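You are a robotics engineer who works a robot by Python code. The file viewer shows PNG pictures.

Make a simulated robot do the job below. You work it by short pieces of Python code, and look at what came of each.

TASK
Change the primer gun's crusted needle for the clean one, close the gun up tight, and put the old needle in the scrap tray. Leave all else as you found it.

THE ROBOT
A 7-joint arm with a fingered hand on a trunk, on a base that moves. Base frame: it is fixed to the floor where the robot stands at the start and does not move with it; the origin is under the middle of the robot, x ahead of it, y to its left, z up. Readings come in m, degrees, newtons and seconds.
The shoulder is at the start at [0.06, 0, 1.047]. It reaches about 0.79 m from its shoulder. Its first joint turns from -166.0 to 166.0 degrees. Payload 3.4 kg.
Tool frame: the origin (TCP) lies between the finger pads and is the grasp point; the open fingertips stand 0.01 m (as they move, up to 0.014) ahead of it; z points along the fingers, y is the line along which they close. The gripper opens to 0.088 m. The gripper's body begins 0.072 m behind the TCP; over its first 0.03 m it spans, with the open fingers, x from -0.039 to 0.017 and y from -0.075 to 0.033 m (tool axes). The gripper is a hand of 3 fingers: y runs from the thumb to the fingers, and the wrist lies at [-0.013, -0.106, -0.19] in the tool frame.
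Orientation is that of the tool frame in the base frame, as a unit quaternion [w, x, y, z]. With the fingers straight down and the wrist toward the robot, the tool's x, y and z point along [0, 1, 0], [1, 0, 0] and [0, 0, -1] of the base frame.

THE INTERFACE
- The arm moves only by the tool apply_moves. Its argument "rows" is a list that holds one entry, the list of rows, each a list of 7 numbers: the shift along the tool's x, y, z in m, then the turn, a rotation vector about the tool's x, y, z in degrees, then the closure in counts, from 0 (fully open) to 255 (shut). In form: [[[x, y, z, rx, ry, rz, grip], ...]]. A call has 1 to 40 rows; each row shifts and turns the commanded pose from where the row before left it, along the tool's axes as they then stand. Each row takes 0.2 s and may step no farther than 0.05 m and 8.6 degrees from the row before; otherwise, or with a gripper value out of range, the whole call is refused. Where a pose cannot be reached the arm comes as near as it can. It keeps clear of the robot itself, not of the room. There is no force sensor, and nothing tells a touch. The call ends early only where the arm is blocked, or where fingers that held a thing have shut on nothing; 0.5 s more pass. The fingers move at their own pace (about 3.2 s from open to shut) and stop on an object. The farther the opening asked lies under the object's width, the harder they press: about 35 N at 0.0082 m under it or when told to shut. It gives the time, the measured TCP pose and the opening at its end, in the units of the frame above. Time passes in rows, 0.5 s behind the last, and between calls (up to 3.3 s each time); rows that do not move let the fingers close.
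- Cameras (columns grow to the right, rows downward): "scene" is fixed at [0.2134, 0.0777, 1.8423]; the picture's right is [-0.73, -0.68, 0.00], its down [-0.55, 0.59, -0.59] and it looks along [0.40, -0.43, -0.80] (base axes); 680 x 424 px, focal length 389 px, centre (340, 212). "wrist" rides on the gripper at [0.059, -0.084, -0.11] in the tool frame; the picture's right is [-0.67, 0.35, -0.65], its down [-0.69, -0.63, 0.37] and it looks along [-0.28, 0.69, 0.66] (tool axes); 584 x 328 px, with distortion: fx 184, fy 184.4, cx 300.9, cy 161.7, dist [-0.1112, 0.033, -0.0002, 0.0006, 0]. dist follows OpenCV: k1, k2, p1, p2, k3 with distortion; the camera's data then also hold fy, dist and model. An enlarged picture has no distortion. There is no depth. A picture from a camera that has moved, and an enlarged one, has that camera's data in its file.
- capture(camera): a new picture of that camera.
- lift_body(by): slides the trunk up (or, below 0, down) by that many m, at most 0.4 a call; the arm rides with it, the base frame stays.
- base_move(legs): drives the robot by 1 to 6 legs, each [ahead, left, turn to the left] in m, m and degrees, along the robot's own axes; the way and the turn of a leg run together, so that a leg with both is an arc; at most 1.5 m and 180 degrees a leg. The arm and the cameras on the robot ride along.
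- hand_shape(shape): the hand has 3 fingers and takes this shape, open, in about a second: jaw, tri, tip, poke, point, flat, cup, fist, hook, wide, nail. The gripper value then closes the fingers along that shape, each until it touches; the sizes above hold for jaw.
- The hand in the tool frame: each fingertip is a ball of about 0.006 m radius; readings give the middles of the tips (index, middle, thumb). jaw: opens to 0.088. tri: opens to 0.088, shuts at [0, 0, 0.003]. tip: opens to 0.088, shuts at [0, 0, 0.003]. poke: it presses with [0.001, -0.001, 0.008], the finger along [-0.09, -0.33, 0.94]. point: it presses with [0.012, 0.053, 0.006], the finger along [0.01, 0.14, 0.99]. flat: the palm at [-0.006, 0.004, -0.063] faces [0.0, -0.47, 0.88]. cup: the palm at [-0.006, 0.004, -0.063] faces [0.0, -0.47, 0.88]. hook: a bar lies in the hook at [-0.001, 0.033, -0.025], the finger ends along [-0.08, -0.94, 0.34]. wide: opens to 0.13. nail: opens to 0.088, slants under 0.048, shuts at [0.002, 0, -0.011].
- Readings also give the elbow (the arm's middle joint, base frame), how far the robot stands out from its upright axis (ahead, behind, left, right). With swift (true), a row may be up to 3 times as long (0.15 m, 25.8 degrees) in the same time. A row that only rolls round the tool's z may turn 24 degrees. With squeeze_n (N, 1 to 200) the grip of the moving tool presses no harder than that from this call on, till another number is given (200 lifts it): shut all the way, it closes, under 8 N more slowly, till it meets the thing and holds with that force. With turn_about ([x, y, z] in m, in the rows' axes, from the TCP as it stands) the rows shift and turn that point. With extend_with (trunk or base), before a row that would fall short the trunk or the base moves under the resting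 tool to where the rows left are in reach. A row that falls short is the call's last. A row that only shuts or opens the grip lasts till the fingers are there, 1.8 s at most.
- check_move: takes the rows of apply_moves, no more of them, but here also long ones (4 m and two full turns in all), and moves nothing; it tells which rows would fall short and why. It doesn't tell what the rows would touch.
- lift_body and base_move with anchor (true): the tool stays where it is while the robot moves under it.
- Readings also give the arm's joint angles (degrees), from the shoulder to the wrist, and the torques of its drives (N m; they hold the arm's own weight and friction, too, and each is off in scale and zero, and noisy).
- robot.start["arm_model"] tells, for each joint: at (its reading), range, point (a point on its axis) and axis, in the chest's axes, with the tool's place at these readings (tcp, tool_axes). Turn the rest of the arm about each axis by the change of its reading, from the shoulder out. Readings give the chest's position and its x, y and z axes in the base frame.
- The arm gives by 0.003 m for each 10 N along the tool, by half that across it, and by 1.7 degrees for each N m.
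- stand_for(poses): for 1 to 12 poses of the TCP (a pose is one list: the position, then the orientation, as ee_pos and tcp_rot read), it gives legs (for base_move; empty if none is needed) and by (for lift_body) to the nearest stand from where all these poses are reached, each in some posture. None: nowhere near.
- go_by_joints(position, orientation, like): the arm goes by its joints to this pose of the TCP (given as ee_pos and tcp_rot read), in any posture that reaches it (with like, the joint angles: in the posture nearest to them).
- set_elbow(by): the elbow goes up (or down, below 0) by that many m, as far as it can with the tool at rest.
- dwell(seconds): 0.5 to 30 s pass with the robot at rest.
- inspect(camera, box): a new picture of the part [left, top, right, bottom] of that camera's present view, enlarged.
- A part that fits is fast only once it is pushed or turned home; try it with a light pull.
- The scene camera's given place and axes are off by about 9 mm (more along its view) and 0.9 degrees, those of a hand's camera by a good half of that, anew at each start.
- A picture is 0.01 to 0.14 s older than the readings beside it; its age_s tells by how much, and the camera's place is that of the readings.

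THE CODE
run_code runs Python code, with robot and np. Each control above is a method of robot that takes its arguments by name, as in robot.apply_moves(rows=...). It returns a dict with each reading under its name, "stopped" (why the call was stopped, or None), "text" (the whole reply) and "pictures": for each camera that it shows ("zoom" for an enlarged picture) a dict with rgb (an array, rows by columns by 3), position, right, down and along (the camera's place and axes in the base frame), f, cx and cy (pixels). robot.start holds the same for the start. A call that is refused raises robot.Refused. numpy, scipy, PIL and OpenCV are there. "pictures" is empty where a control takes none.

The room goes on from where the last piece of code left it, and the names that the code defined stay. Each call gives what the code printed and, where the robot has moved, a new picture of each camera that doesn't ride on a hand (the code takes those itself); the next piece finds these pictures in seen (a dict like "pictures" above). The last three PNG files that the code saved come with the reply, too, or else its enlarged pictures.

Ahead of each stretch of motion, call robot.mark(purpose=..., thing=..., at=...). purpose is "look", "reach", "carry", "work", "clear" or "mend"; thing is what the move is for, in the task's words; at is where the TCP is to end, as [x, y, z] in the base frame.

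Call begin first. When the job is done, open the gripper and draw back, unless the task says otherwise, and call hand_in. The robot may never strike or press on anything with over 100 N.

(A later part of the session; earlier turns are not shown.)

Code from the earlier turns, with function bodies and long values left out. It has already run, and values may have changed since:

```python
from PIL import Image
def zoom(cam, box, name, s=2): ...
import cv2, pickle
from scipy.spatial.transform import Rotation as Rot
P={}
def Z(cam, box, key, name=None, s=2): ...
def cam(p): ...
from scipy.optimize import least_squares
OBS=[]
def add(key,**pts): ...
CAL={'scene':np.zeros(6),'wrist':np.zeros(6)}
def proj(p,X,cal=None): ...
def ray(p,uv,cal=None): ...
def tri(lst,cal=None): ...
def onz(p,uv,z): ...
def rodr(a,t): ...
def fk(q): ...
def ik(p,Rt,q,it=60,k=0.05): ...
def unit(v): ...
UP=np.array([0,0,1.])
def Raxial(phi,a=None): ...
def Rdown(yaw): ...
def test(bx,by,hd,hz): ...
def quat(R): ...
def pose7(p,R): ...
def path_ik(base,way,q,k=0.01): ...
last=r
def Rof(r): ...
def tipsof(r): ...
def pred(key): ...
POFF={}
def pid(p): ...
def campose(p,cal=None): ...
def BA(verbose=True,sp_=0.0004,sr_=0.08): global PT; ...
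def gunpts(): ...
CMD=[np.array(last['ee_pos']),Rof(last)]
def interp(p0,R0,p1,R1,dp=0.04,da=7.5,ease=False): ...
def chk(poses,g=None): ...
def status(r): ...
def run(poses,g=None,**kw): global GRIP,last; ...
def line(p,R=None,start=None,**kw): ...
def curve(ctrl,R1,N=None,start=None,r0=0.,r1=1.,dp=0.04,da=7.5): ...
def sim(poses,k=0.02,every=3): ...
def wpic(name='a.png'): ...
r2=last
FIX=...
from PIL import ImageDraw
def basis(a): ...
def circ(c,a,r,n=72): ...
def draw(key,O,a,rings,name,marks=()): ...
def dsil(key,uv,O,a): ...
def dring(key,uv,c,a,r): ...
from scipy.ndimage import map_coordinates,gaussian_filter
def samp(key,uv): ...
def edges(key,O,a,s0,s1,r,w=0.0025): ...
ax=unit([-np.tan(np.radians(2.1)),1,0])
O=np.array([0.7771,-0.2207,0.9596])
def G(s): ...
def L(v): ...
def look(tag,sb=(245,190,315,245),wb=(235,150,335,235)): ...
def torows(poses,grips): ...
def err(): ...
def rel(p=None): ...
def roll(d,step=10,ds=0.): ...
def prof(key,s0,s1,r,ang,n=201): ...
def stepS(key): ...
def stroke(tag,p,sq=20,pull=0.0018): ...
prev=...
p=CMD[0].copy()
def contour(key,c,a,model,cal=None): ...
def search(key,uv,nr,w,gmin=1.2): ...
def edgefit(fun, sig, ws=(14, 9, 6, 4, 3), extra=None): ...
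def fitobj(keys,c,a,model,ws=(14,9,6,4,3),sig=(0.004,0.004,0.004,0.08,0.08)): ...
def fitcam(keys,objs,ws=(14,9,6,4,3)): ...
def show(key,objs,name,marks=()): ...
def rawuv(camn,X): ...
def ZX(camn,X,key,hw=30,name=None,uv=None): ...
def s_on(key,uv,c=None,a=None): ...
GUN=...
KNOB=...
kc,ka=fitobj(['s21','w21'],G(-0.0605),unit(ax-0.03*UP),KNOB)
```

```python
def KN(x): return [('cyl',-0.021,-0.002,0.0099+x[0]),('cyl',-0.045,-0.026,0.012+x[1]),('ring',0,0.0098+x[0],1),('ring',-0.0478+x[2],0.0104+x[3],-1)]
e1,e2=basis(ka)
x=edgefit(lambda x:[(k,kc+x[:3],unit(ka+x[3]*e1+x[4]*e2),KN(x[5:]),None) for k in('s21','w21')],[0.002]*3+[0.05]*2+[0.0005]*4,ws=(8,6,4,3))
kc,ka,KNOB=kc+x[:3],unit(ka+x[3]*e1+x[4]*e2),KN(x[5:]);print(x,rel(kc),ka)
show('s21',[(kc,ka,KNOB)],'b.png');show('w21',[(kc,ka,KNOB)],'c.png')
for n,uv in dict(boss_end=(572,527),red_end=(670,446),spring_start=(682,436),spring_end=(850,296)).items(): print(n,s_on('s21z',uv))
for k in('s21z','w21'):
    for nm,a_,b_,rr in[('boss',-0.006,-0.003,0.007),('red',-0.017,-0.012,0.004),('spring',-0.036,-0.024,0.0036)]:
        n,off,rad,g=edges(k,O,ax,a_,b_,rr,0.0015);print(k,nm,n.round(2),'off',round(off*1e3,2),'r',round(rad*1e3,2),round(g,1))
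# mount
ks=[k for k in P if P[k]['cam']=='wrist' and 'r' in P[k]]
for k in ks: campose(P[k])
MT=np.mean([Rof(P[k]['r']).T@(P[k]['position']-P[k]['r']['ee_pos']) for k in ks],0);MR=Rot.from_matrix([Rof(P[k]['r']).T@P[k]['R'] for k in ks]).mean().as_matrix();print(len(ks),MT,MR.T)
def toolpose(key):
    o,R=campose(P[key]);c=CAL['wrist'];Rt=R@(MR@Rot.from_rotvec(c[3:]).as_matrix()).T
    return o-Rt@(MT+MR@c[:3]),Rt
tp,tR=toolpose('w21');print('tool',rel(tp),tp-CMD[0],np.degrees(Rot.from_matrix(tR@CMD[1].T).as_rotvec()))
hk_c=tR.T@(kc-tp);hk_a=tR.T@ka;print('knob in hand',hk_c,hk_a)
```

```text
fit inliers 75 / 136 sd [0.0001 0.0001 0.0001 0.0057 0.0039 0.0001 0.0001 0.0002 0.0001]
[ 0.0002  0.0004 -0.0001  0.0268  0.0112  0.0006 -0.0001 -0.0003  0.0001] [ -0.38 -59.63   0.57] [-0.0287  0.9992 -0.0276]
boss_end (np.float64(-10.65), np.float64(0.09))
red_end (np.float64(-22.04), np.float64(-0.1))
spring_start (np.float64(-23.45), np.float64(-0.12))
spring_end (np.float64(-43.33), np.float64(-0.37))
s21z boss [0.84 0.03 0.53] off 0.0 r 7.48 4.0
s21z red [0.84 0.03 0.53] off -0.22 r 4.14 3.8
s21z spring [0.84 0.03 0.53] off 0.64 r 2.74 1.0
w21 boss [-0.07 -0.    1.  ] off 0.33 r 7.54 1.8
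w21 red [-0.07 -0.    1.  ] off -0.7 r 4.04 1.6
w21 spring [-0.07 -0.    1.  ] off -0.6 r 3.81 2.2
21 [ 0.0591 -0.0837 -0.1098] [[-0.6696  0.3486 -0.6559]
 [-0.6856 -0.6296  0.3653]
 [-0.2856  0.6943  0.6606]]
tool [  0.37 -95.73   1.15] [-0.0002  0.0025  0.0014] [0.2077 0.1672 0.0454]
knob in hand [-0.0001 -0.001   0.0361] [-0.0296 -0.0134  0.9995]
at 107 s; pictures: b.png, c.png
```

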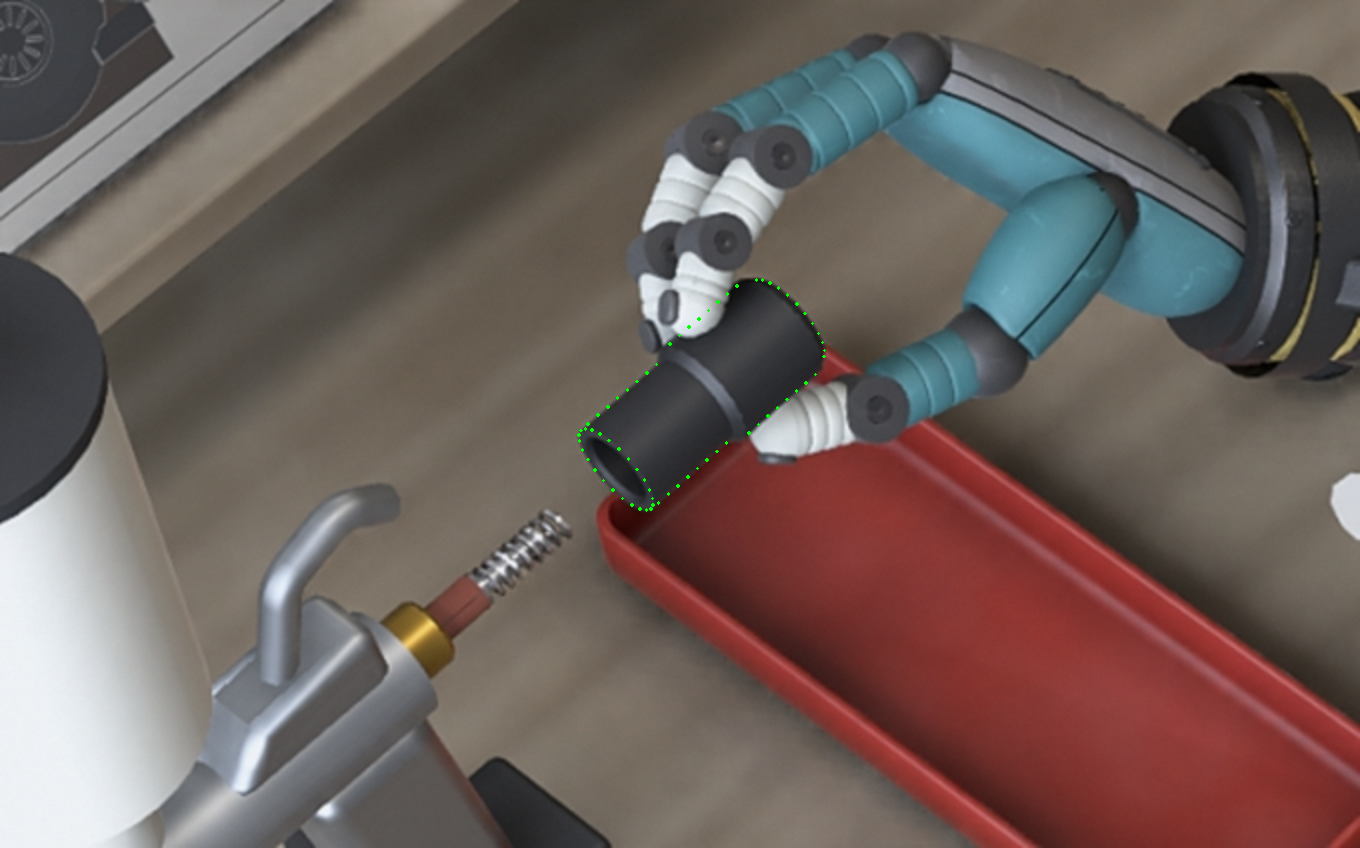

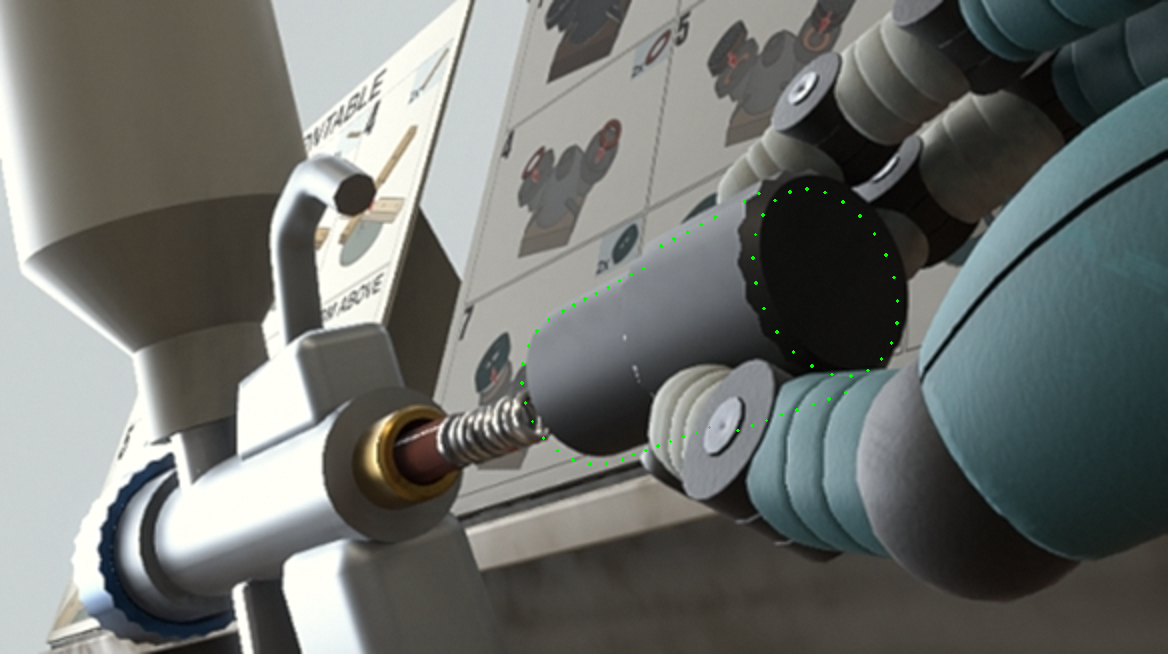

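```python
def align(u,v):
    u,v=unit(u),unit(v);w=np.cross(u,v);return rodr(unit(w),np.arctan2(np.linalg.norm(w),u@v)) if np.linalg.norm(w)>1e-9 else np.eye(3)
def place(R,hc,ha,c,a):
    R=align(R@ha,a)@R;return np.array(c)-R@hc,R
CMD[0]=CMD[0]+[-0.0002,0.0025,0.0008];CMD[1]=Rot.from_rotvec(np.radians([0.12,0.15,0.05])).as_matrix()@CMD[1]
hk_a=unit([-0.035,-0.018,1])
pp,pR=place(Rdown(80),hk_c,hk_a,PT['peg']+0.010*UP,-UP)
path=curve([[0.72,-0.33,0.97],pp+0.09*UP,pp],pR,r0=0.0,r1=0.9,dp=0.03);print(len(path));chk(path);sim(path,every=2)
```

```text
14
every row is in reach
fingertips at the last pose, as now bent (base frame): [[0.613, -0.286, 0.834], [0.629, -0.291, 0.834], [0.614, -0.318, 0.835]]
0 [ 0.768 -0.319  0.961] [  -8.   42.   -4.  107.  125.   93. -100.] 0.0 el [ 0.52 -0.53  1.15] wr [ 0.71 -0.52  0.9 ] cam [ 0.67 -0.44  0.96]
2 [ 0.739 -0.32   0.96 ] [  -5.   33.   -3.  111.  112.   86. -104.] 0.0 el [ 0.49 -0.54  1.18] wr [ 0.7  -0.53  0.94] cam [ 0.65 -0.44  0.98]
4 [ 0.709 -0.318  0.952] [  -5.   25.   -2.  115.  100.   79. -106.] 0.0 el [ 0.47 -0.54  1.2 ] wr [ 0.69 -0.53  0.98] cam [ 0.63 -0.44  0.99]
6 [ 0.68  -0.315  0.938] [  -6.   18.   -1.  118.   90.   70. -107.] 0.0 el [ 0.44 -0.54  1.21] wr [ 0.67 -0.52  1.01] cam [ 0.61 -0.43  1.  ]
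8 [ 0.654 -0.31   0.919] [  -9.   12.    1.  121.   79.   60. -106.] 0.0 el [ 0.41 -0.54  1.22] wr [ 0.66 -0.49  1.04] cam [ 0.59 -0.42  1.  ]
10 [ 0.633 -0.306  0.894] [ -14.    8.    3.  123.   68.   50. -103.] 0.0 el [ 0.39 -0.53  1.23] wr [ 0.64 -0.46  1.05] cam [ 0.57 -0.4   0.99]
12 [ 0.62  -0.303  0.864] [-19.   8.   6. 123.  54.  40. -95.] 0.0 el [ 0.39 -0.53  1.23] wr [ 0.62 -0.42  1.05] cam [ 0.55 -0.38  0.97]
13 [ 0.617 -0.302  0.837] [ -18.   12.    7.  125.   58.   36. -100.] 0.0 el [ 0.4  -0.52  1.23] wr [ 0.62 -0.41  1.02] cam [ 0.55 -0.38  0.95]
at 107 s; pictures: scene
```

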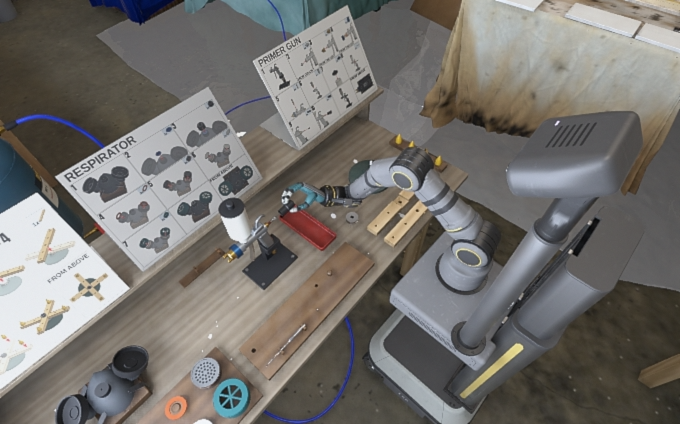

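```python
def soft(path):
    (p0,R0_),(p1,R1)=path[-2],path[-1];rv=Rot.from_matrix(R0_.T@R1).as_rotvec()
    return path[:-1]+[(p0+(p1-p0)*u,R0_@Rot.from_rotvec(rv*u).as_matrix()) for u in(0.7,1)]
robot.mark(purpose='carry',thing="primer gun's rear knob",at=[0.6155,-0.302,0.812])
r=run(soft(path))
w=wpic('c.png')
ZX('scene',PT['peg']+0.02*UP,'s22',45,'a.png');ZX('wrist',PT['peg']+0.02*UP,'w22',60,'b.png');
```

```text
t 110.8 stop None pos [0.6183, -0.302, 0.8388] err mm [ 1.6 -0.1  1.7] deg [-0.27  0.18  0.14] open 0.0175 
  q [-37.5, 12.1, -13.3, 124.1, 61.9, 39.4, -102.5] tau [0.67, -6.88, -0.18, -4.2, 0.37, 0.16, -0.02] 
  tips [[0.0055, 0.0141, 0.0026], [-0.0087, 0.0121, 0.0032], [0.001, -0.017, 0.0018]] chest [0.2618, -0.5519, 0.9776]
at 111 s; pictures: scene, c.png, a.png, b.png
```

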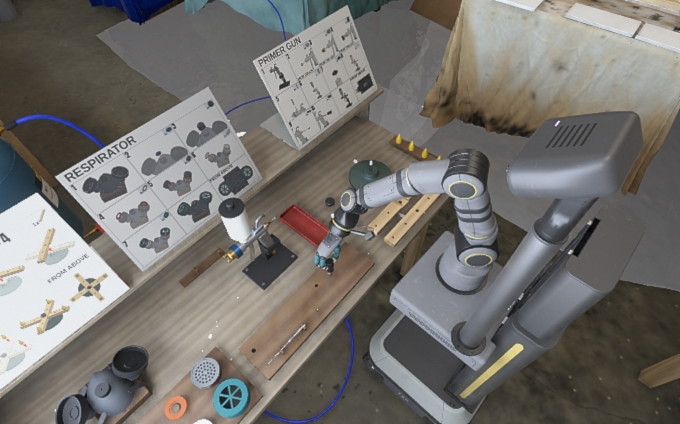

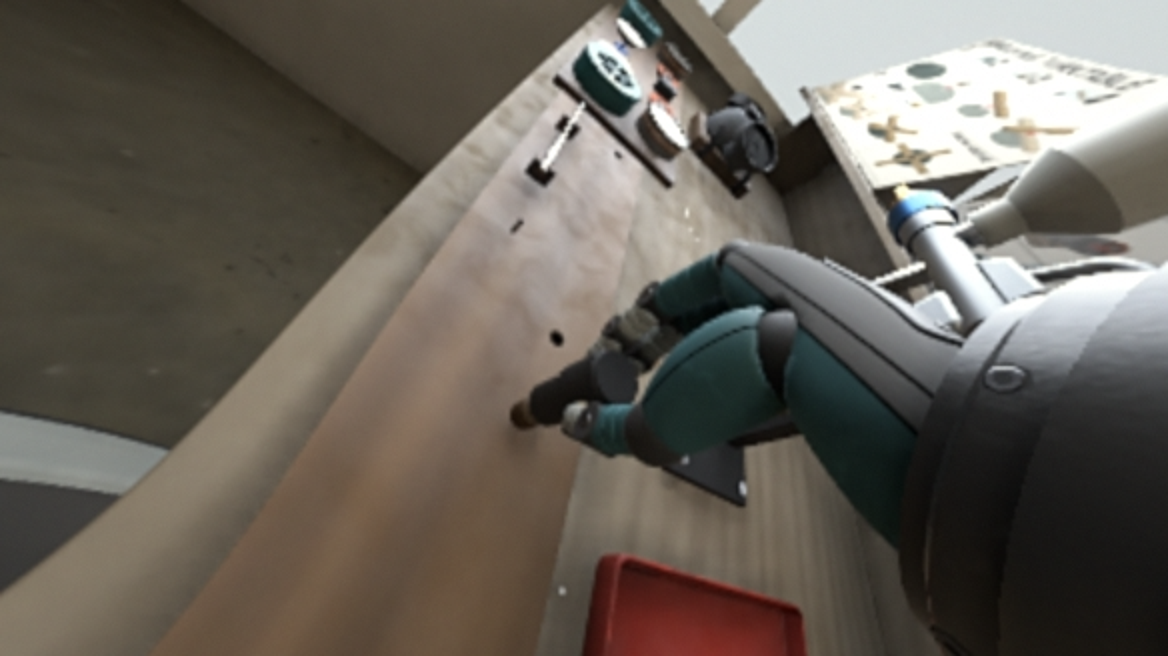

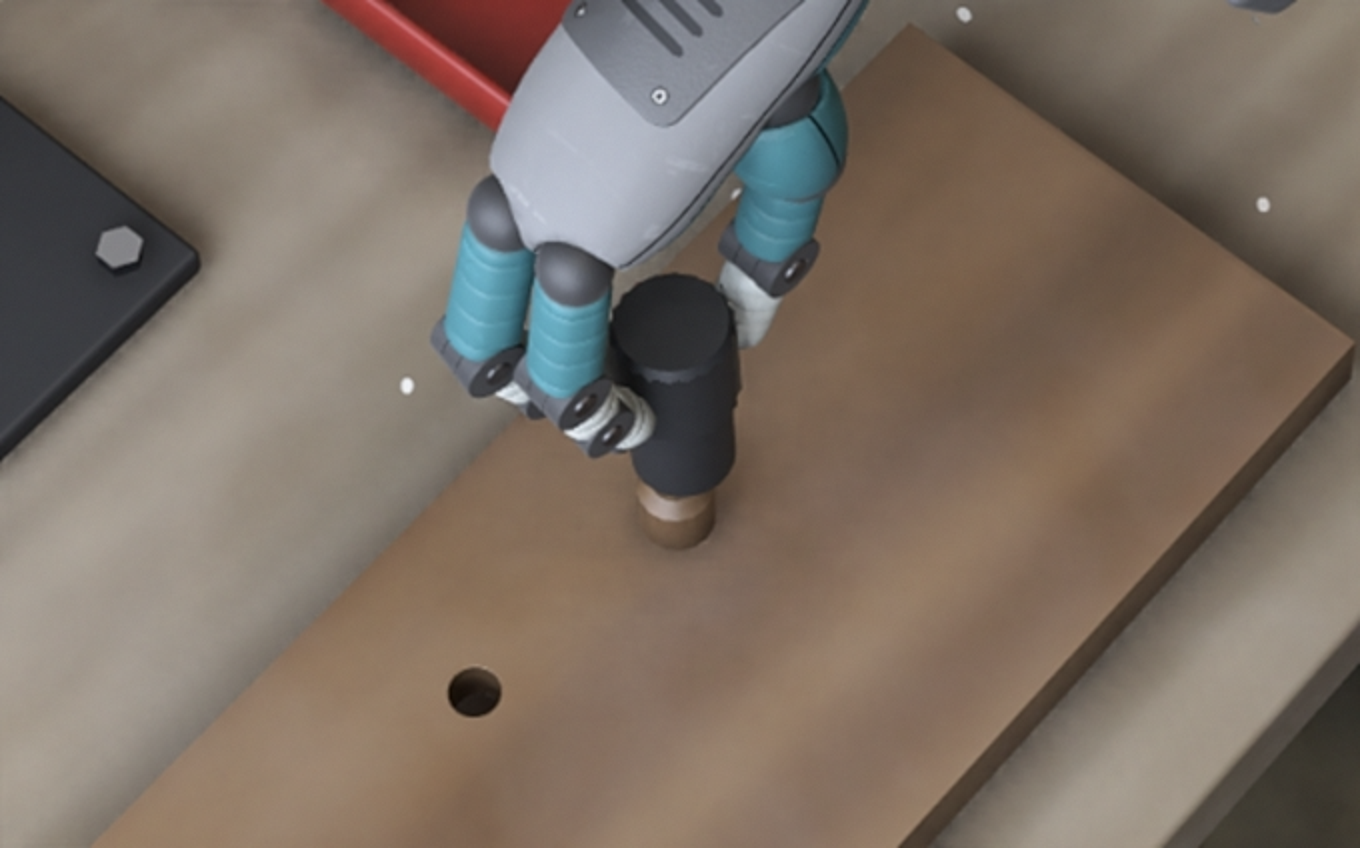

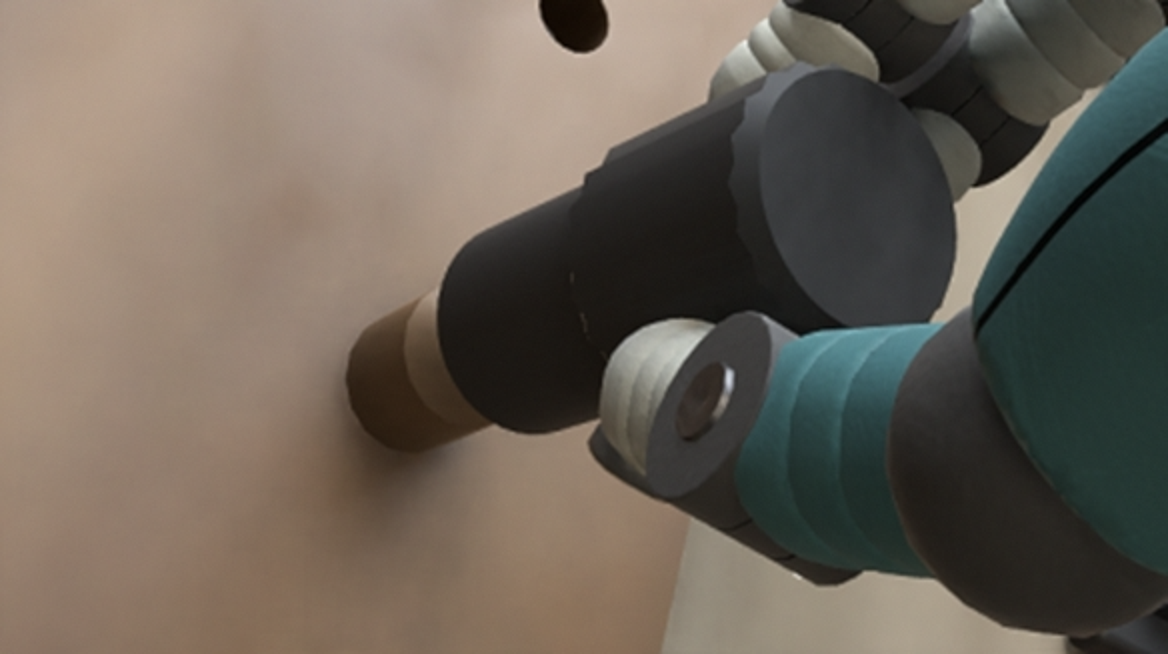

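```python
from scipy import ndimage as ndi
def blob(key,uv,dark=False,win=45):
    p=P[key];g=p['rgb'].astype(float);g=g.mean(2) if dark else g[...,2];u,v=np.array(uv)/2;H,W=g.shape
    x0,x1,y0,y1=int(max(0,u-win)),int(min(W,u+win)),int(max(0,v-win)),int(min(H,v+win))
    if x1-x0<20 or y1-y0<20: return None
    s=g[y0:y1,x0:x1];s=-s if dark else s;bg=np.median(s);yy,xx=np.mgrid[y0:y1,x0:x1];near=np.hypot(xx-u,yy-v)<16
    if not near.any(): return None
    pk=s[near].max()
    if pk-bg<30: return None
    lab,n=ndi.label(s>bg+0.5*(pk-bg));l=lab[near][np.argmax(s[near])];m=ndi.binary_fill_holes(lab==l)
    if m[0].any() or m[-1].any() or m[:,0].any() or m[:,-1].any() or m.sum()<5: return None
    C=np.cov(np.c_[xx[m],yy[m]].T);fill=m.sum()/(4*np.pi*np.sqrt(max(np.linalg.det(C),1e-9)))
    ring=ndi.binary_dilation(m,iterations=5)&~ndi.binary_dilation(m,iterations=3)
    if fill<0.9 or s[ring].std()>14: return None
    return (2*(xx[m].mean()+.5),2*(yy[m].mean()+.5))
def landmarks(tag):
    ns=[n for n in PT if n.startswith('sp') or n.startswith('hole')];uv=rawuv('wrist',np.array([PT[n] for n in ns]));out=[]
    for n,u in zip(ns,uv):
        if 8<u[0]<576 and 8<u[1]<320:
            k='w%s_%s'%(tag,n);ZX('wrist',None,k,48,uv=u);pr=proj(k,PT[n]);b=blob(k,pr,n.startswith('hole'))
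            if b: add(k,**{n:b});out.append((n,(np.array(b)-pr).round(1)))
            else: del P[k]
    print('landmarks',out)
landmarks('22')
ZX('wrist',(PT['pin']+PT['ntail'])/2+[0,0.03,0],'w22n',70,'a.png');pred('w22n')
ZX('wrist',(PT['bolt1']+PT['bolt4'])/2,'w22b',50,'b.png');pred('w22b')
ZX('wrist',G(0.06),'w22g',60,'c.png');
```

```text
landmarks [('hole1', array([-4.2, -4. ])), ('hole2', array([ -4.2, -12.2])), ('sp1', array([-4.6, -3.8])), ('sp2', array([-5.5, -2.9])), ('sp3', array([-5.4, -2.2])), ('sp4', array([-5.3, -3.1])), ('sp7', array([ -2.7, -14.9]))]
w22n {'cBL': (987, 310), 'hole1': (887, 269), 'ntail': (590, 332), 'ntip': (754, 44), 'pin': (503, 539), 'sp3': (1157, 497), 'sp4': (1132, 407), 'sp5': (961, 302)}
w22b {'bolt1': (396, 218), 'bolt4': (721, 401)}
at 111 s; pictures: a.png, b.png, c.png
```

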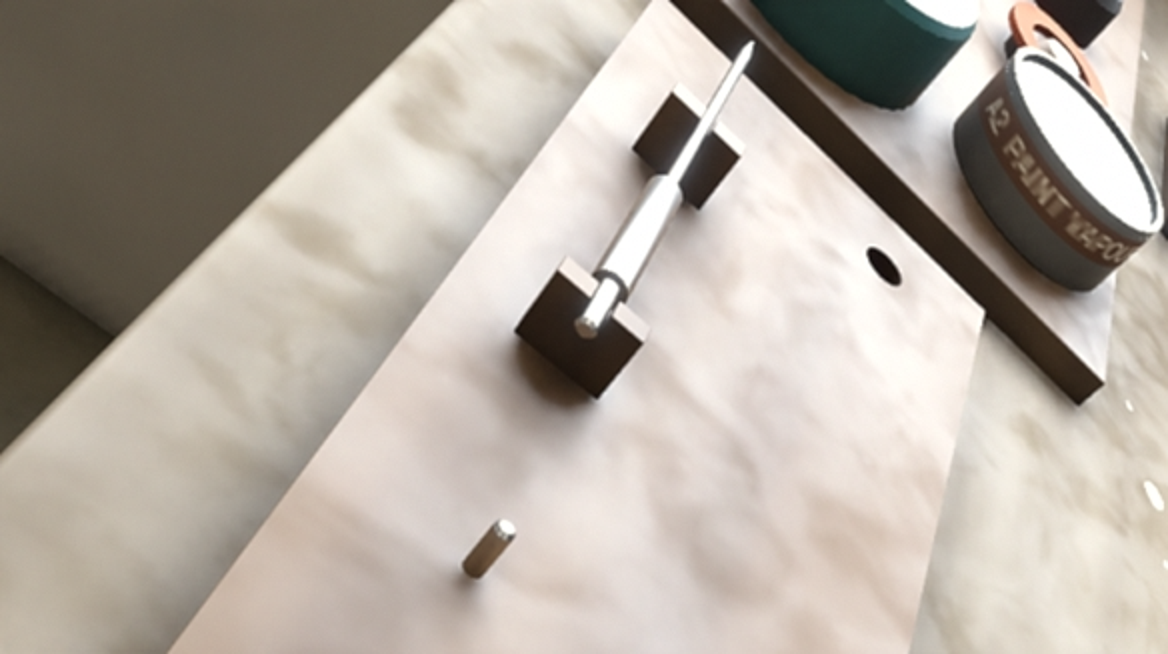

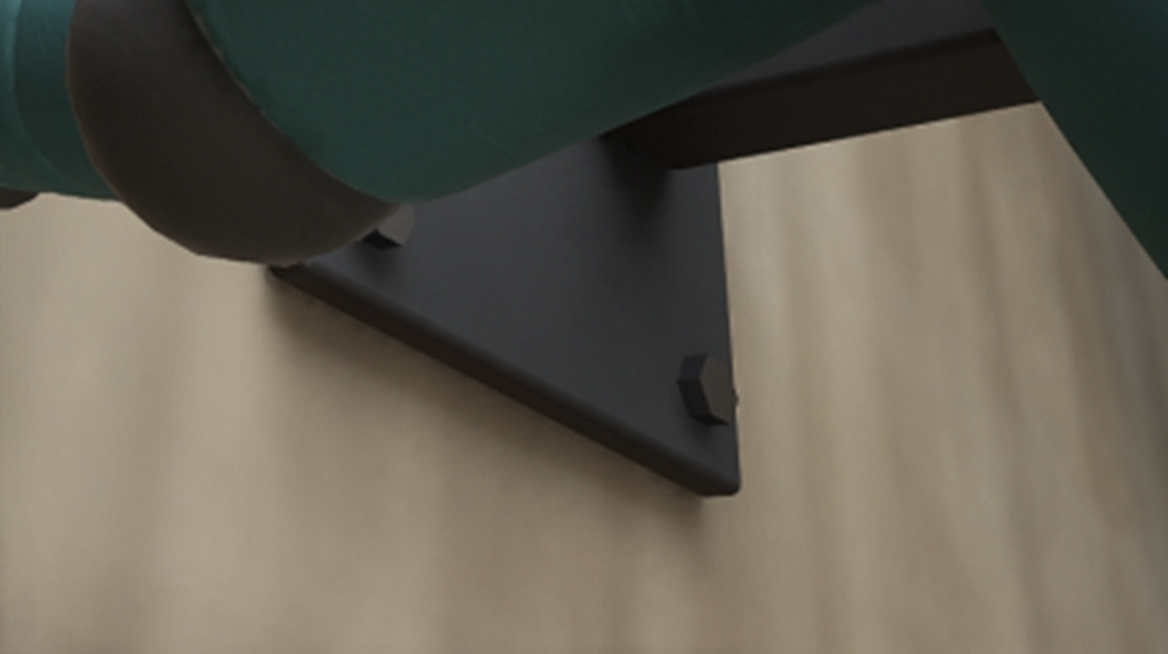

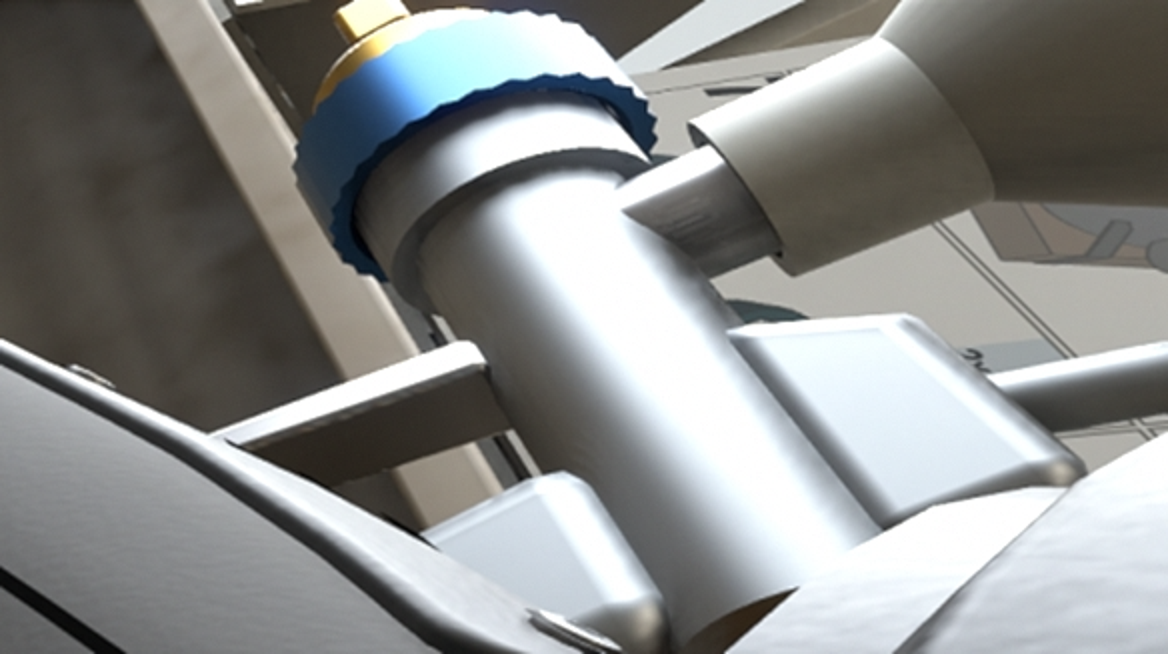

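```python
add('w22n',pin=(506,527),ntail=(586,328),ntip=(752,41),cBL=(985,310))
add('w22b',bolt4=(718,389))
add('w9a',bolt1=(521,223),bolt3=(159,343),bolt4=(327,62),sp6=(671,264.5),sp7=(896,113),hole2=(672.5,432),peg=(799,396),sp3=(158.5,583),cBR=(1120,45))
# wrist fingertip ties belong to the mount alone; scene ties carry the reading noise
FIXW=[(k,Rof(r_).T@(X-r_['ee_pos']),uv,0.0007) for (k,X,uv,sg) in FIX if k[0]=='w' for r_ in [robot.start if k=='w0hand' else r2]]
FIX=[(k,X,uv,0.0018) for (k,X,uv,sg) in FIX if k[0]=='s']
for k,Xt,uv,sg in FIXW:
    P[k+'T']={**P[k],'position':MT.copy(),'R':MR.copy()};FIX.append((k+'T',Xt,uv,sg))
BA(False,0.0008,0.13)
PEG=[('cyl',0.002,0.01,0.0071,4),('ring',0,0.0071,-1)]
zb=np.mean([PT[n][2] for n in('hole1','hole2','cBR','cFR')])
pc,_=fitobj(['sB','w22','s22'],np.r_[PT['peg'][:2],zb],UP,PEG,ws=(6,4,3),sig=(0.002,0.002,0.001,1e-4,1e-4));print('peg',pc)
KNOB=[('cyl',-0.021,-0.003,0.0103),('cyl',-0.045,-0.026,0.0122),('ring',-0.0008,0.0103,1),('ring',-0.048,0.0105,-1)]
kc,ka=fitobj(['s22','w22'],tri([('s22',(683,449)),('w22',(520,333))])[0],-UP,KNOB);print('knob',kc,ka,kc-pc)
show('s22',[(kc,ka,KNOB),(pc,UP,PEG)],'b.png');show('w22',[(kc,ka,KNOB),(pc,UP,PEG)],'c.png')
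show('w22g',[(O,ax,GUN+[('cyl',0.003,0.07,0.012)])],'a.png')
tp,tR=toolpose('w22');print('tool',tp-CMD[0],np.degrees(Rot.from_matrix(tR@CMD[1].T).as_rotvec()),tR.T@(kc-tp),tR.T@ka)
```

```text
cal {'scene': array([ 0.0033,  0.0029,  0.0009,  0.0017, -0.0056,  0.0084]), 'wrist': array([-0.0018,  0.0007, -0.0016, -0.005 , -0.0015,  0.0067])} sd [0.0019 0.0019 0.0013 0.0017 0.0017 0.0011 0.0004 0.0004 0.0006 0.0016 0.0013 0.0016] cost 39.82670088162585 151
poff [array([ 0.0002,  0.0005, -0.0006, -0.0013, -0.0012,  0.0002]), array([-0.0004, -0.0002,  0.    , -0.0012, -0.001 ,  0.0005]), array([ 0.    ,  0.0005, -0.0009,  0.    ,  0.0014,  0.0007]), array([ 0.0001,  0.0004,  0.0003, -0.0009,  0.0008,  0.0014]), array([-0.0002, -0.0007, -0.0001,  0.0027,  0.0002, -0.0016])]
hole2 [ 0.6178 -0.246   0.776 ] [0.0005 0.0005 0.0007] [('sB', 0.5), ('w0peg', 0.8), ('w2a', 0.3), ('w22_hole2', 0.3), ('w9a', 0.3)]
ntail [ 0.5536 -0.137   0.7904] [0.0005 0.0006 0.0007] [('sA', 0.6), ('w0needle', 1.4), ('w22n', 0.7)]
ntip [0.5476 0.0099 0.7908] [0.0006 0.0008 0.0008] [('sA', 0.4), ('w0needle', 0.6), ('w22n', 0.2)]
peg [ 0.6148 -0.3016  0.7921] [0.0005 0.0005 0.0008] [('sB', 0.9), ('w0peg', 1.4), ('w2a', 0.8), ('w9a', 1.2)]
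pin [ 0.5606 -0.1931  0.7877] [0.0005 0.0006 0.0007] [('sP', 0.7), ('w0peg', 1.8), ('w22n', 1.2)]
sp1 [0.7557 0.0226 0.7606] [0.0007 0.0008 0.0007] [('sA', 0.3), ('w0gun', 0.5), ('w22_sp1', 0.3)]
  fit inliers 31 / 60 sd [0.0001 0.0001 0.0003 0.0001 0.0001]
peg [ 0.6145 -0.3012  0.7756]
  fit inliers 65 / 136 sd [0.0001 0.0001 0.0002 0.0026 0.0028]
knob [ 0.6136 -0.303   0.8026] [-0.0462  0.011  -0.9989] [-0.001  -0.0018  0.027 ]
tool [ 0.0001 -0.0015  0.001 ] [-0.14    0.21    0.1297] [ 0.0019 -0.0007  0.0355] [ 0.0092 -0.0121  0.9999]
at 111 s; pictures: b.png, c.png, a.png
```

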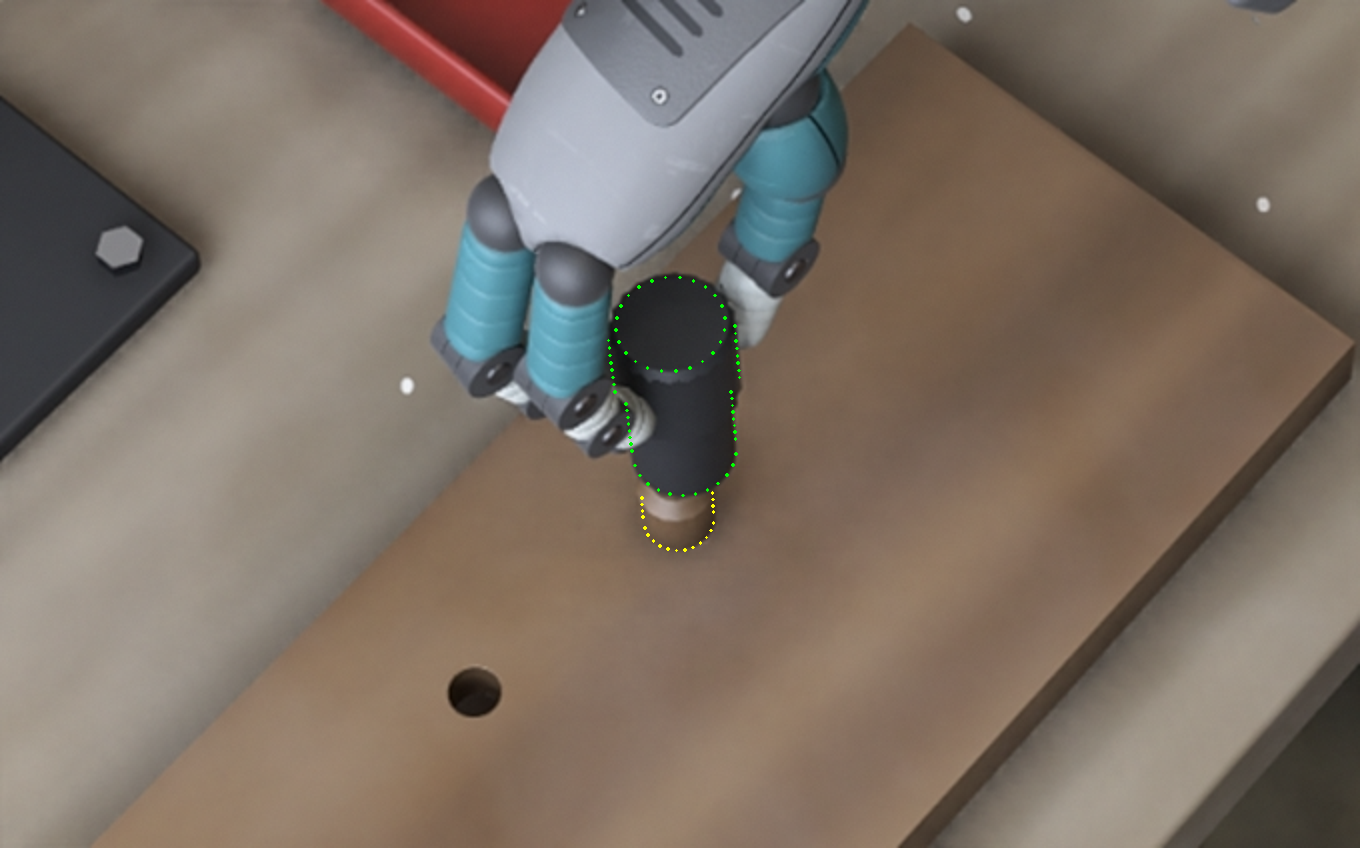

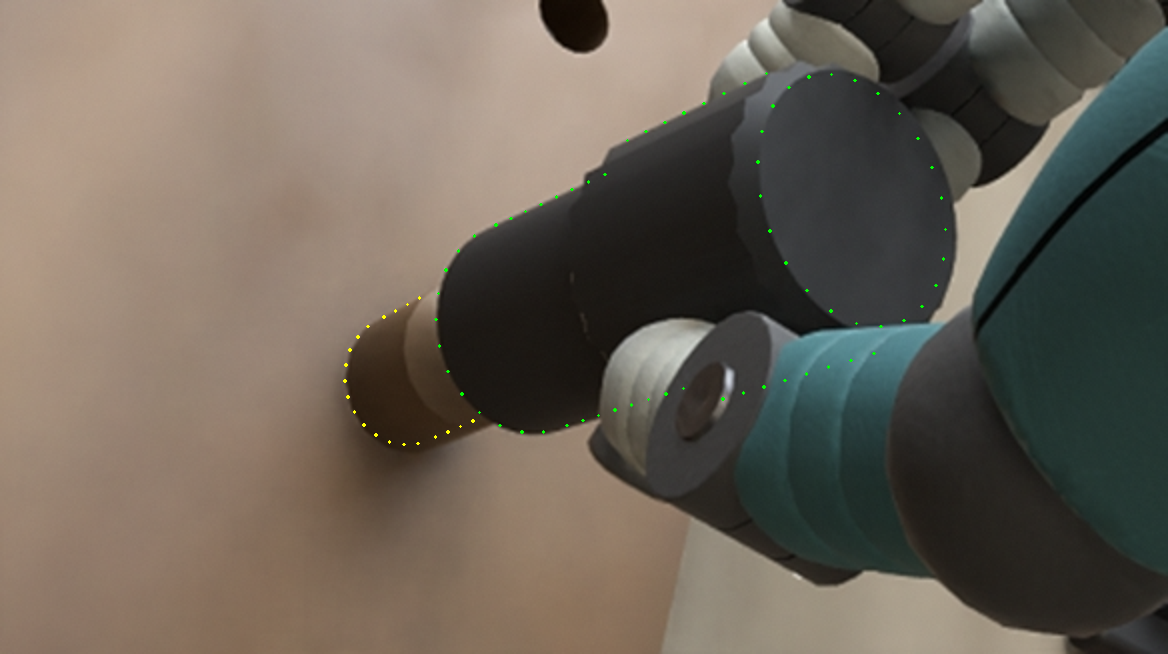

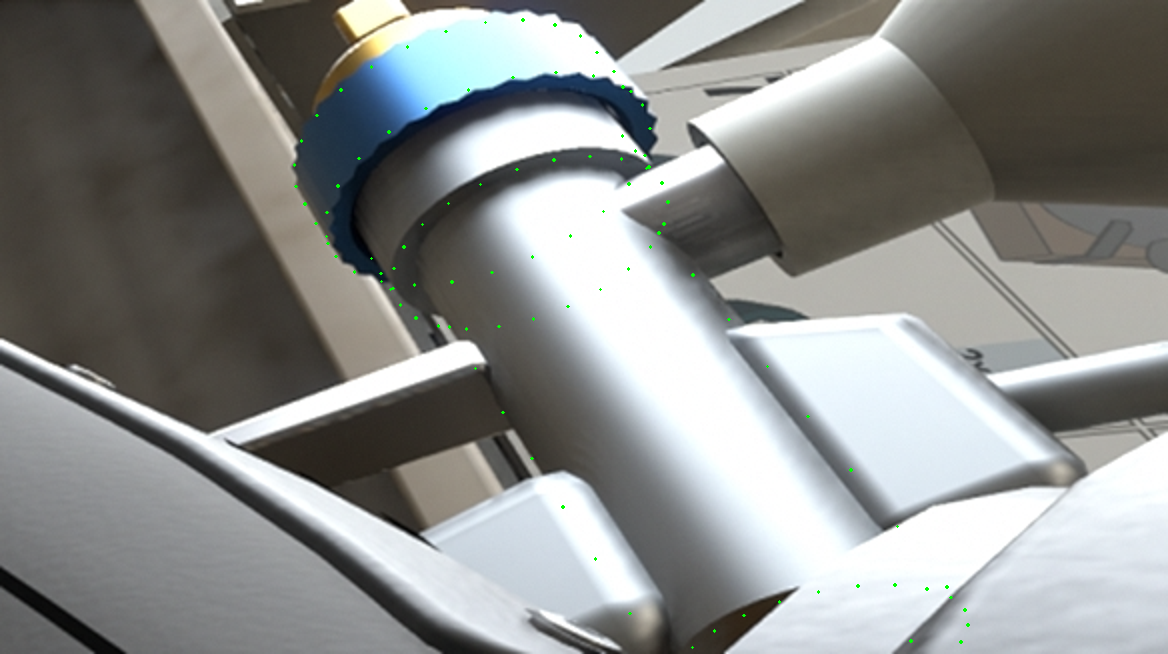

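```python
def fitfree(keys,c,a,mfun,nfree,ws=(10,7,5,4),sig=(0.003,0.003,0.003,0.06,0.06),fs=0.0006):
    e1,e2=basis(a);g=lambda x:(c+x[:3],unit(a+x[3]*e1+x[4]*e2),mfun(x[5:]))
    x=edgefit(lambda x:[(k,*g(x),None) for k in keys],list(sig)+[fs]*nfree,ws);print('  free',x[5:]*1000);return g(x)
pc,_,PEG=fitfree(['sB','w22','s22'],np.r_[PT['peg'][:2],zb],UP,lambda x:[('cyl',0.002,0.01,0.0075+x[0],4),('ring',0,0.0075+x[0],-1)],1,ws=(5,4),sig=(0.002,0.002,0.0005,1e-4,1e-4));print(pc)
KN=lambda x:[('cyl',-0.021,-0.003,0.0104+x[0]),('cyl',-0.045,-0.026,0.0122+x[1]),('ring',-0.0008,0.0104+x[0],1),('ring',-0.049+x[2],0.0108+x[3],-1)]
kc,ka,KNOB=fitfree(['s22','w22'],kc,ka,KN,4);print('knob',kc,ka,kc-pc,tR.T@(kc-tp),tR.T@ka)
show('s22',[(kc,ka,KNOB),(pc,UP,PEG)],'b.png');show('w22',[(kc,ka,KNOB),(pc,UP,PEG)],'c.png')
GN=lambda x:[('ring',0,0.012+x[0],-1),('cyl',0.003,0.07,0.012+x[0]),('ring',0.080+x[1],0.0155+x[2],-1),('cyl',0.083,0.091,0.0155+x[2],4),('ring',0.096+x[3],0.0192+x[4],-1),('ring',0.111+x[5],0.0192+x[4],1),('cyl',0.098,0.109,0.0192+x[4],4)]
GK=lambda x:GN(x)+[('cyl',-0.021,-0.004,KNOB[0][3]),('cyl',-0.045,-0.027,KNOB[1][3]),('ring',-0.0498+x[6],KNOB[3][2],-1)]
O2,a2,m=fitfree(['sG2','w2g','w0g2','w22g'],O+[-0.0007,0.0002,0.0007],ax,GK,7,ws=(7,5,4,3),sig=(0.002,0.002,0.002,0.01,0.01));print(O2,a2,ax)
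GUN=m[:7]+[('cyl',-0.008,-0.002,0.0075,4)]
show('w2g',[(O2,a2,m)],'a.png')
print(unit(PT['bolt2']-PT['bolt1']),unit(PT['bolt3']-PT['bolt4']))
```

```text
fit inliers 51 / 60 sd [0.0001 0.0001 0.0002 0.0001 0.0001 0.0001]
  free [0.1557]
[ 0.6151 -0.3013  0.7759]
  fit inliers 99 / 136 sd [0.0001 0.0001 0.0002 0.003  0.0026 0.0001 0.0001 0.0002 0.0001]
  free [0.0417 0.1708 0.1549 0.1815]
knob [ 0.6138 -0.3028  0.8025] [-0.0434  0.0194 -0.9989] [-0.0013 -0.0015  0.0265] [ 0.0017 -0.0005  0.0356] [ 0.0079 -0.0033  1.    ]
  fit inliers 285 / 628 sd [0.     0.0001 0.     0.0007 0.0005 0.0001 0.0001 0.0001 0.0002 0.0001 0.0002 0.0001]
  free [ 0.3548 -0.1867 -0.1573  0.1676 -0.0407 -0.2714  0.0485]
[ 0.7765 -0.2199  0.9602] [-0.0383  0.9993 -0.0002] [-0.0366  0.9993  0.    ]
[-0.0378  0.9993 -0.0033] [-0.0399  0.9992  0.0033]
at 111 s; pictures: b.png, c.png, a.png
```

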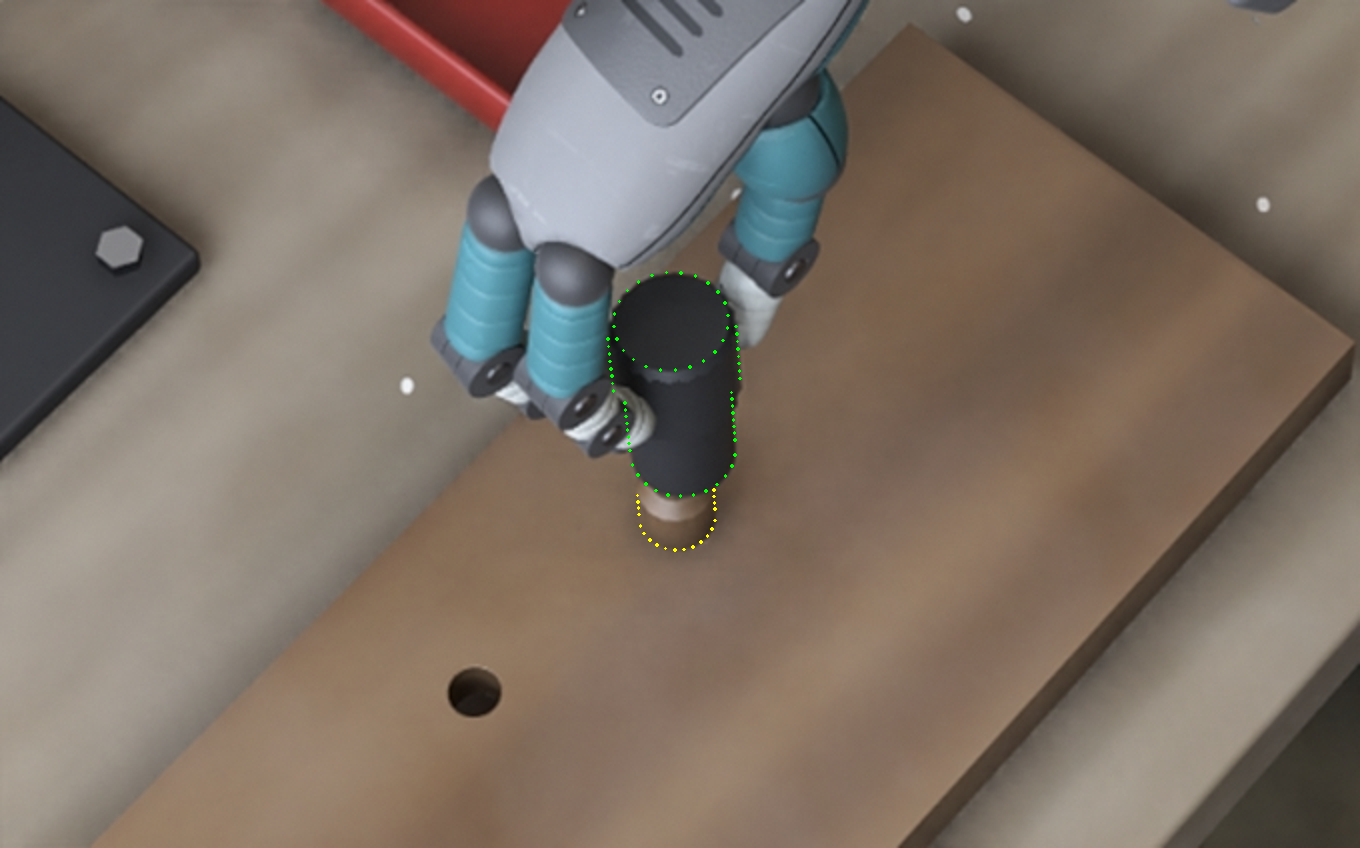

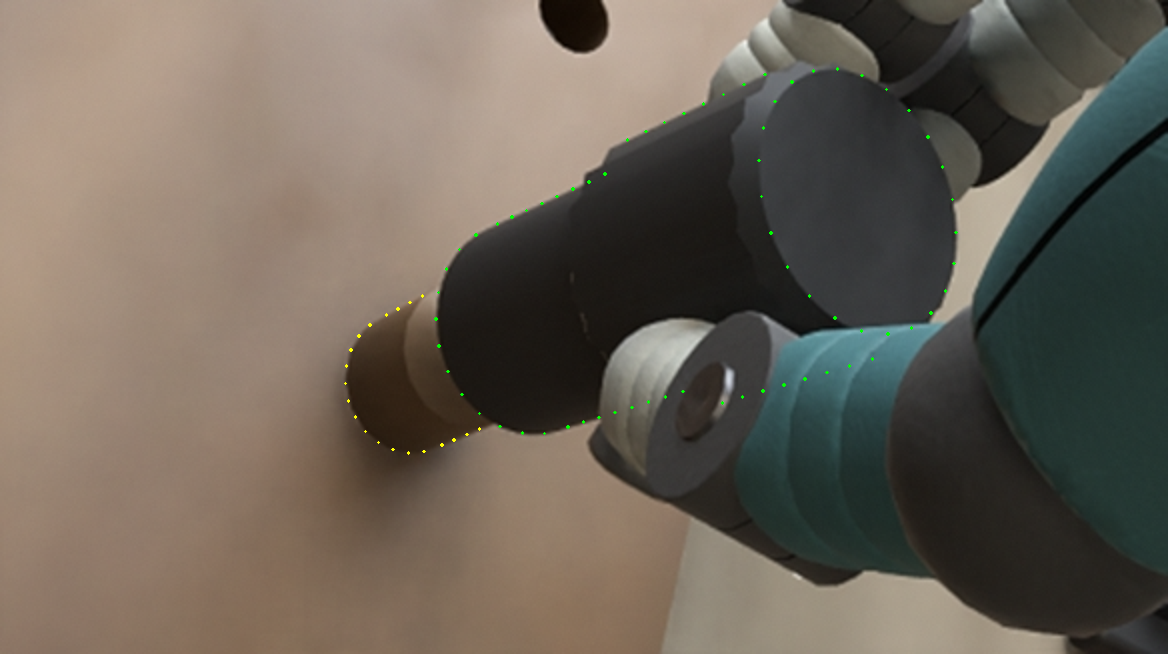

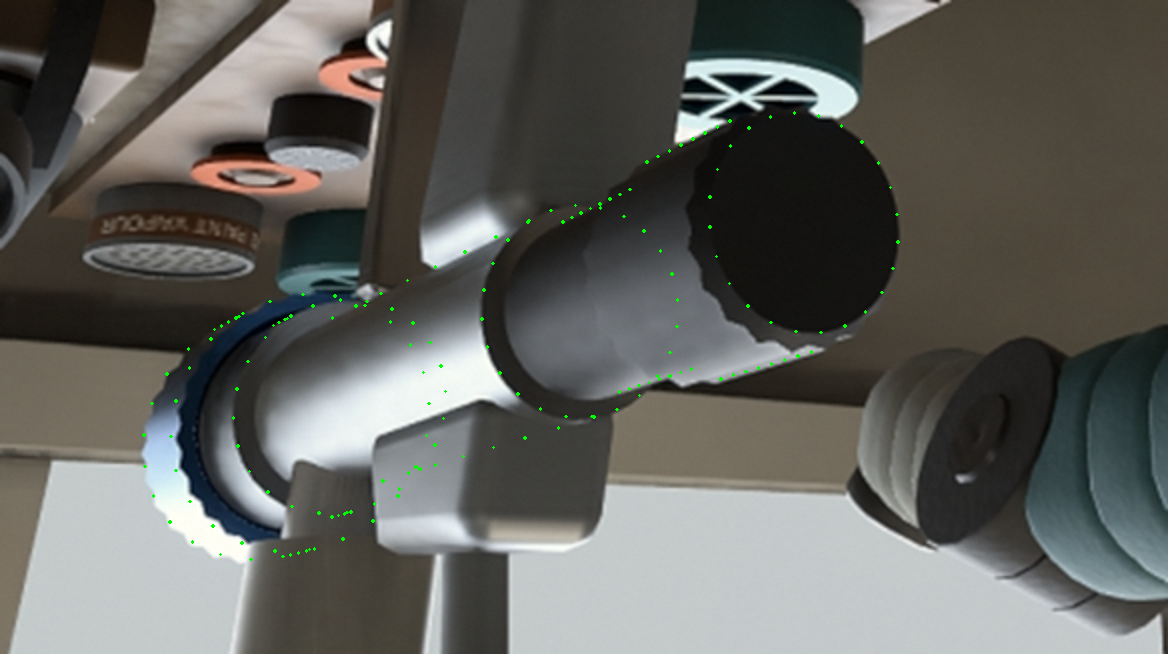

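```python
O=O2.copy();ax=unit([-0.0383,0.9993,0]);zb=0.7759
def fix(c,a,c1,a1,tp=None):
    # rigid correction that takes held (c,a) to (c1,a1), applied to the commanded pose
    D=align(a,a1);tp=CMD[0] if tp is None else tp
    return CMD[0]+(np.array(c1)+D@(tp-c))-tp,D@CMD[1]
p1_,R1=fix(kc,ka,np.r_[pc[:2],0.797],-UP,tp)
robot.mark(purpose='carry',thing="primer gun's rear knob",at=L(p1_-0.0208*UP))
r=run(line(p1_,R1,dp=0.004)+[(p1_-d*UP,R1) for d in(0.004,0.008,0.012,0.016,0.019,0.0208)])
ZX('scene',PT['peg']+0.02*UP,'s23',45);ZX('wrist',PT['peg']+0.01*UP,'w23',60);landmarks('23')
def pnp(key):
    d=pid(P[key]);lm=[o for o in OBS if P[o[0]]['cam']=='wrist' and pid(P[o[0]])==d and o[1] in PT]
    def f(x): return np.r_[np.concatenate([(proj(k,PT[n],{**CAL,d:x})-uv) for k,n,uv in lm]) if lm else [],x/np.r_[[0.0009]*3,[0.0025]*3]]
    s=least_squares(f,np.zeros(6),x_scale=0.001,loss='soft_l1',f_scale=1.5);POFF[d]=s.x
    tp,tR=toolpose(key);print('  pnp',len(lm),'res',np.abs(s.fun[:-6]).max().round(1) if lm else None,'tool-cmd',((tp-P[key]['cmd'][0])*1e3).round(2),np.degrees(Rot.from_matrix(tR@P[key]['cmd'][1].T).as_rotvec()).round(2));return tp,tR
tp,tR=pnp('w23')
kc,ka=fitobj(['s23','w23'],np.r_[pc[:2],0.7763],-UP,KNOB,ws=(10,7,5,4));print(kc-pc,ka)
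show('s23',[(kc,ka,KNOB)],'b.png');show('w23',[(kc,ka,KNOB)],'c.png')
```

```text
t 112.7 stop None pos [0.616, -0.3013, 0.8121] err mm [-0.4 -1.6  1.2] deg [-0.43 -0.1   0.12] open 0.0181 
  q [-40.9, 15.0, -15.1, 126.1, 69.1, 34.9, -110.8] tau [0.83, -7.08, -0.29, -4.37, 0.29, 0.17, -0.02] 
  tips [[0.0041, 0.0141, 0.0025], [-0.0086, 0.0132, 0.0039], [0.0001, -0.0171, 0.0021]] chest [0.2617, -0.5519, 0.9776]
landmarks [('hole1', array([-8. , -1.2])), ('hole2', array([-7.2,  5.3])), ('sp1', array([-5.5, -1.2])), ('sp2', array([-4.3,  1.2])), ('sp3', array([-4.6, -1. ])), ('sp4', array([-6.6, -0.3])), ('sp7', array([-3.8, 14.2]))]
  pnp 7 res 1.6 tool-cmd [-0.19 -1.74  1.08] [-0.25  0.07  0.18]
  fit inliers 94 / 136 sd [0.0001 0.0001 0.0001 0.0019 0.002 ]
[-0.0002 -0.0003  0.0005] [-0.0098 -0.0025 -0.9999]
at 113 s; pictures: scene, b.png, c.png
```

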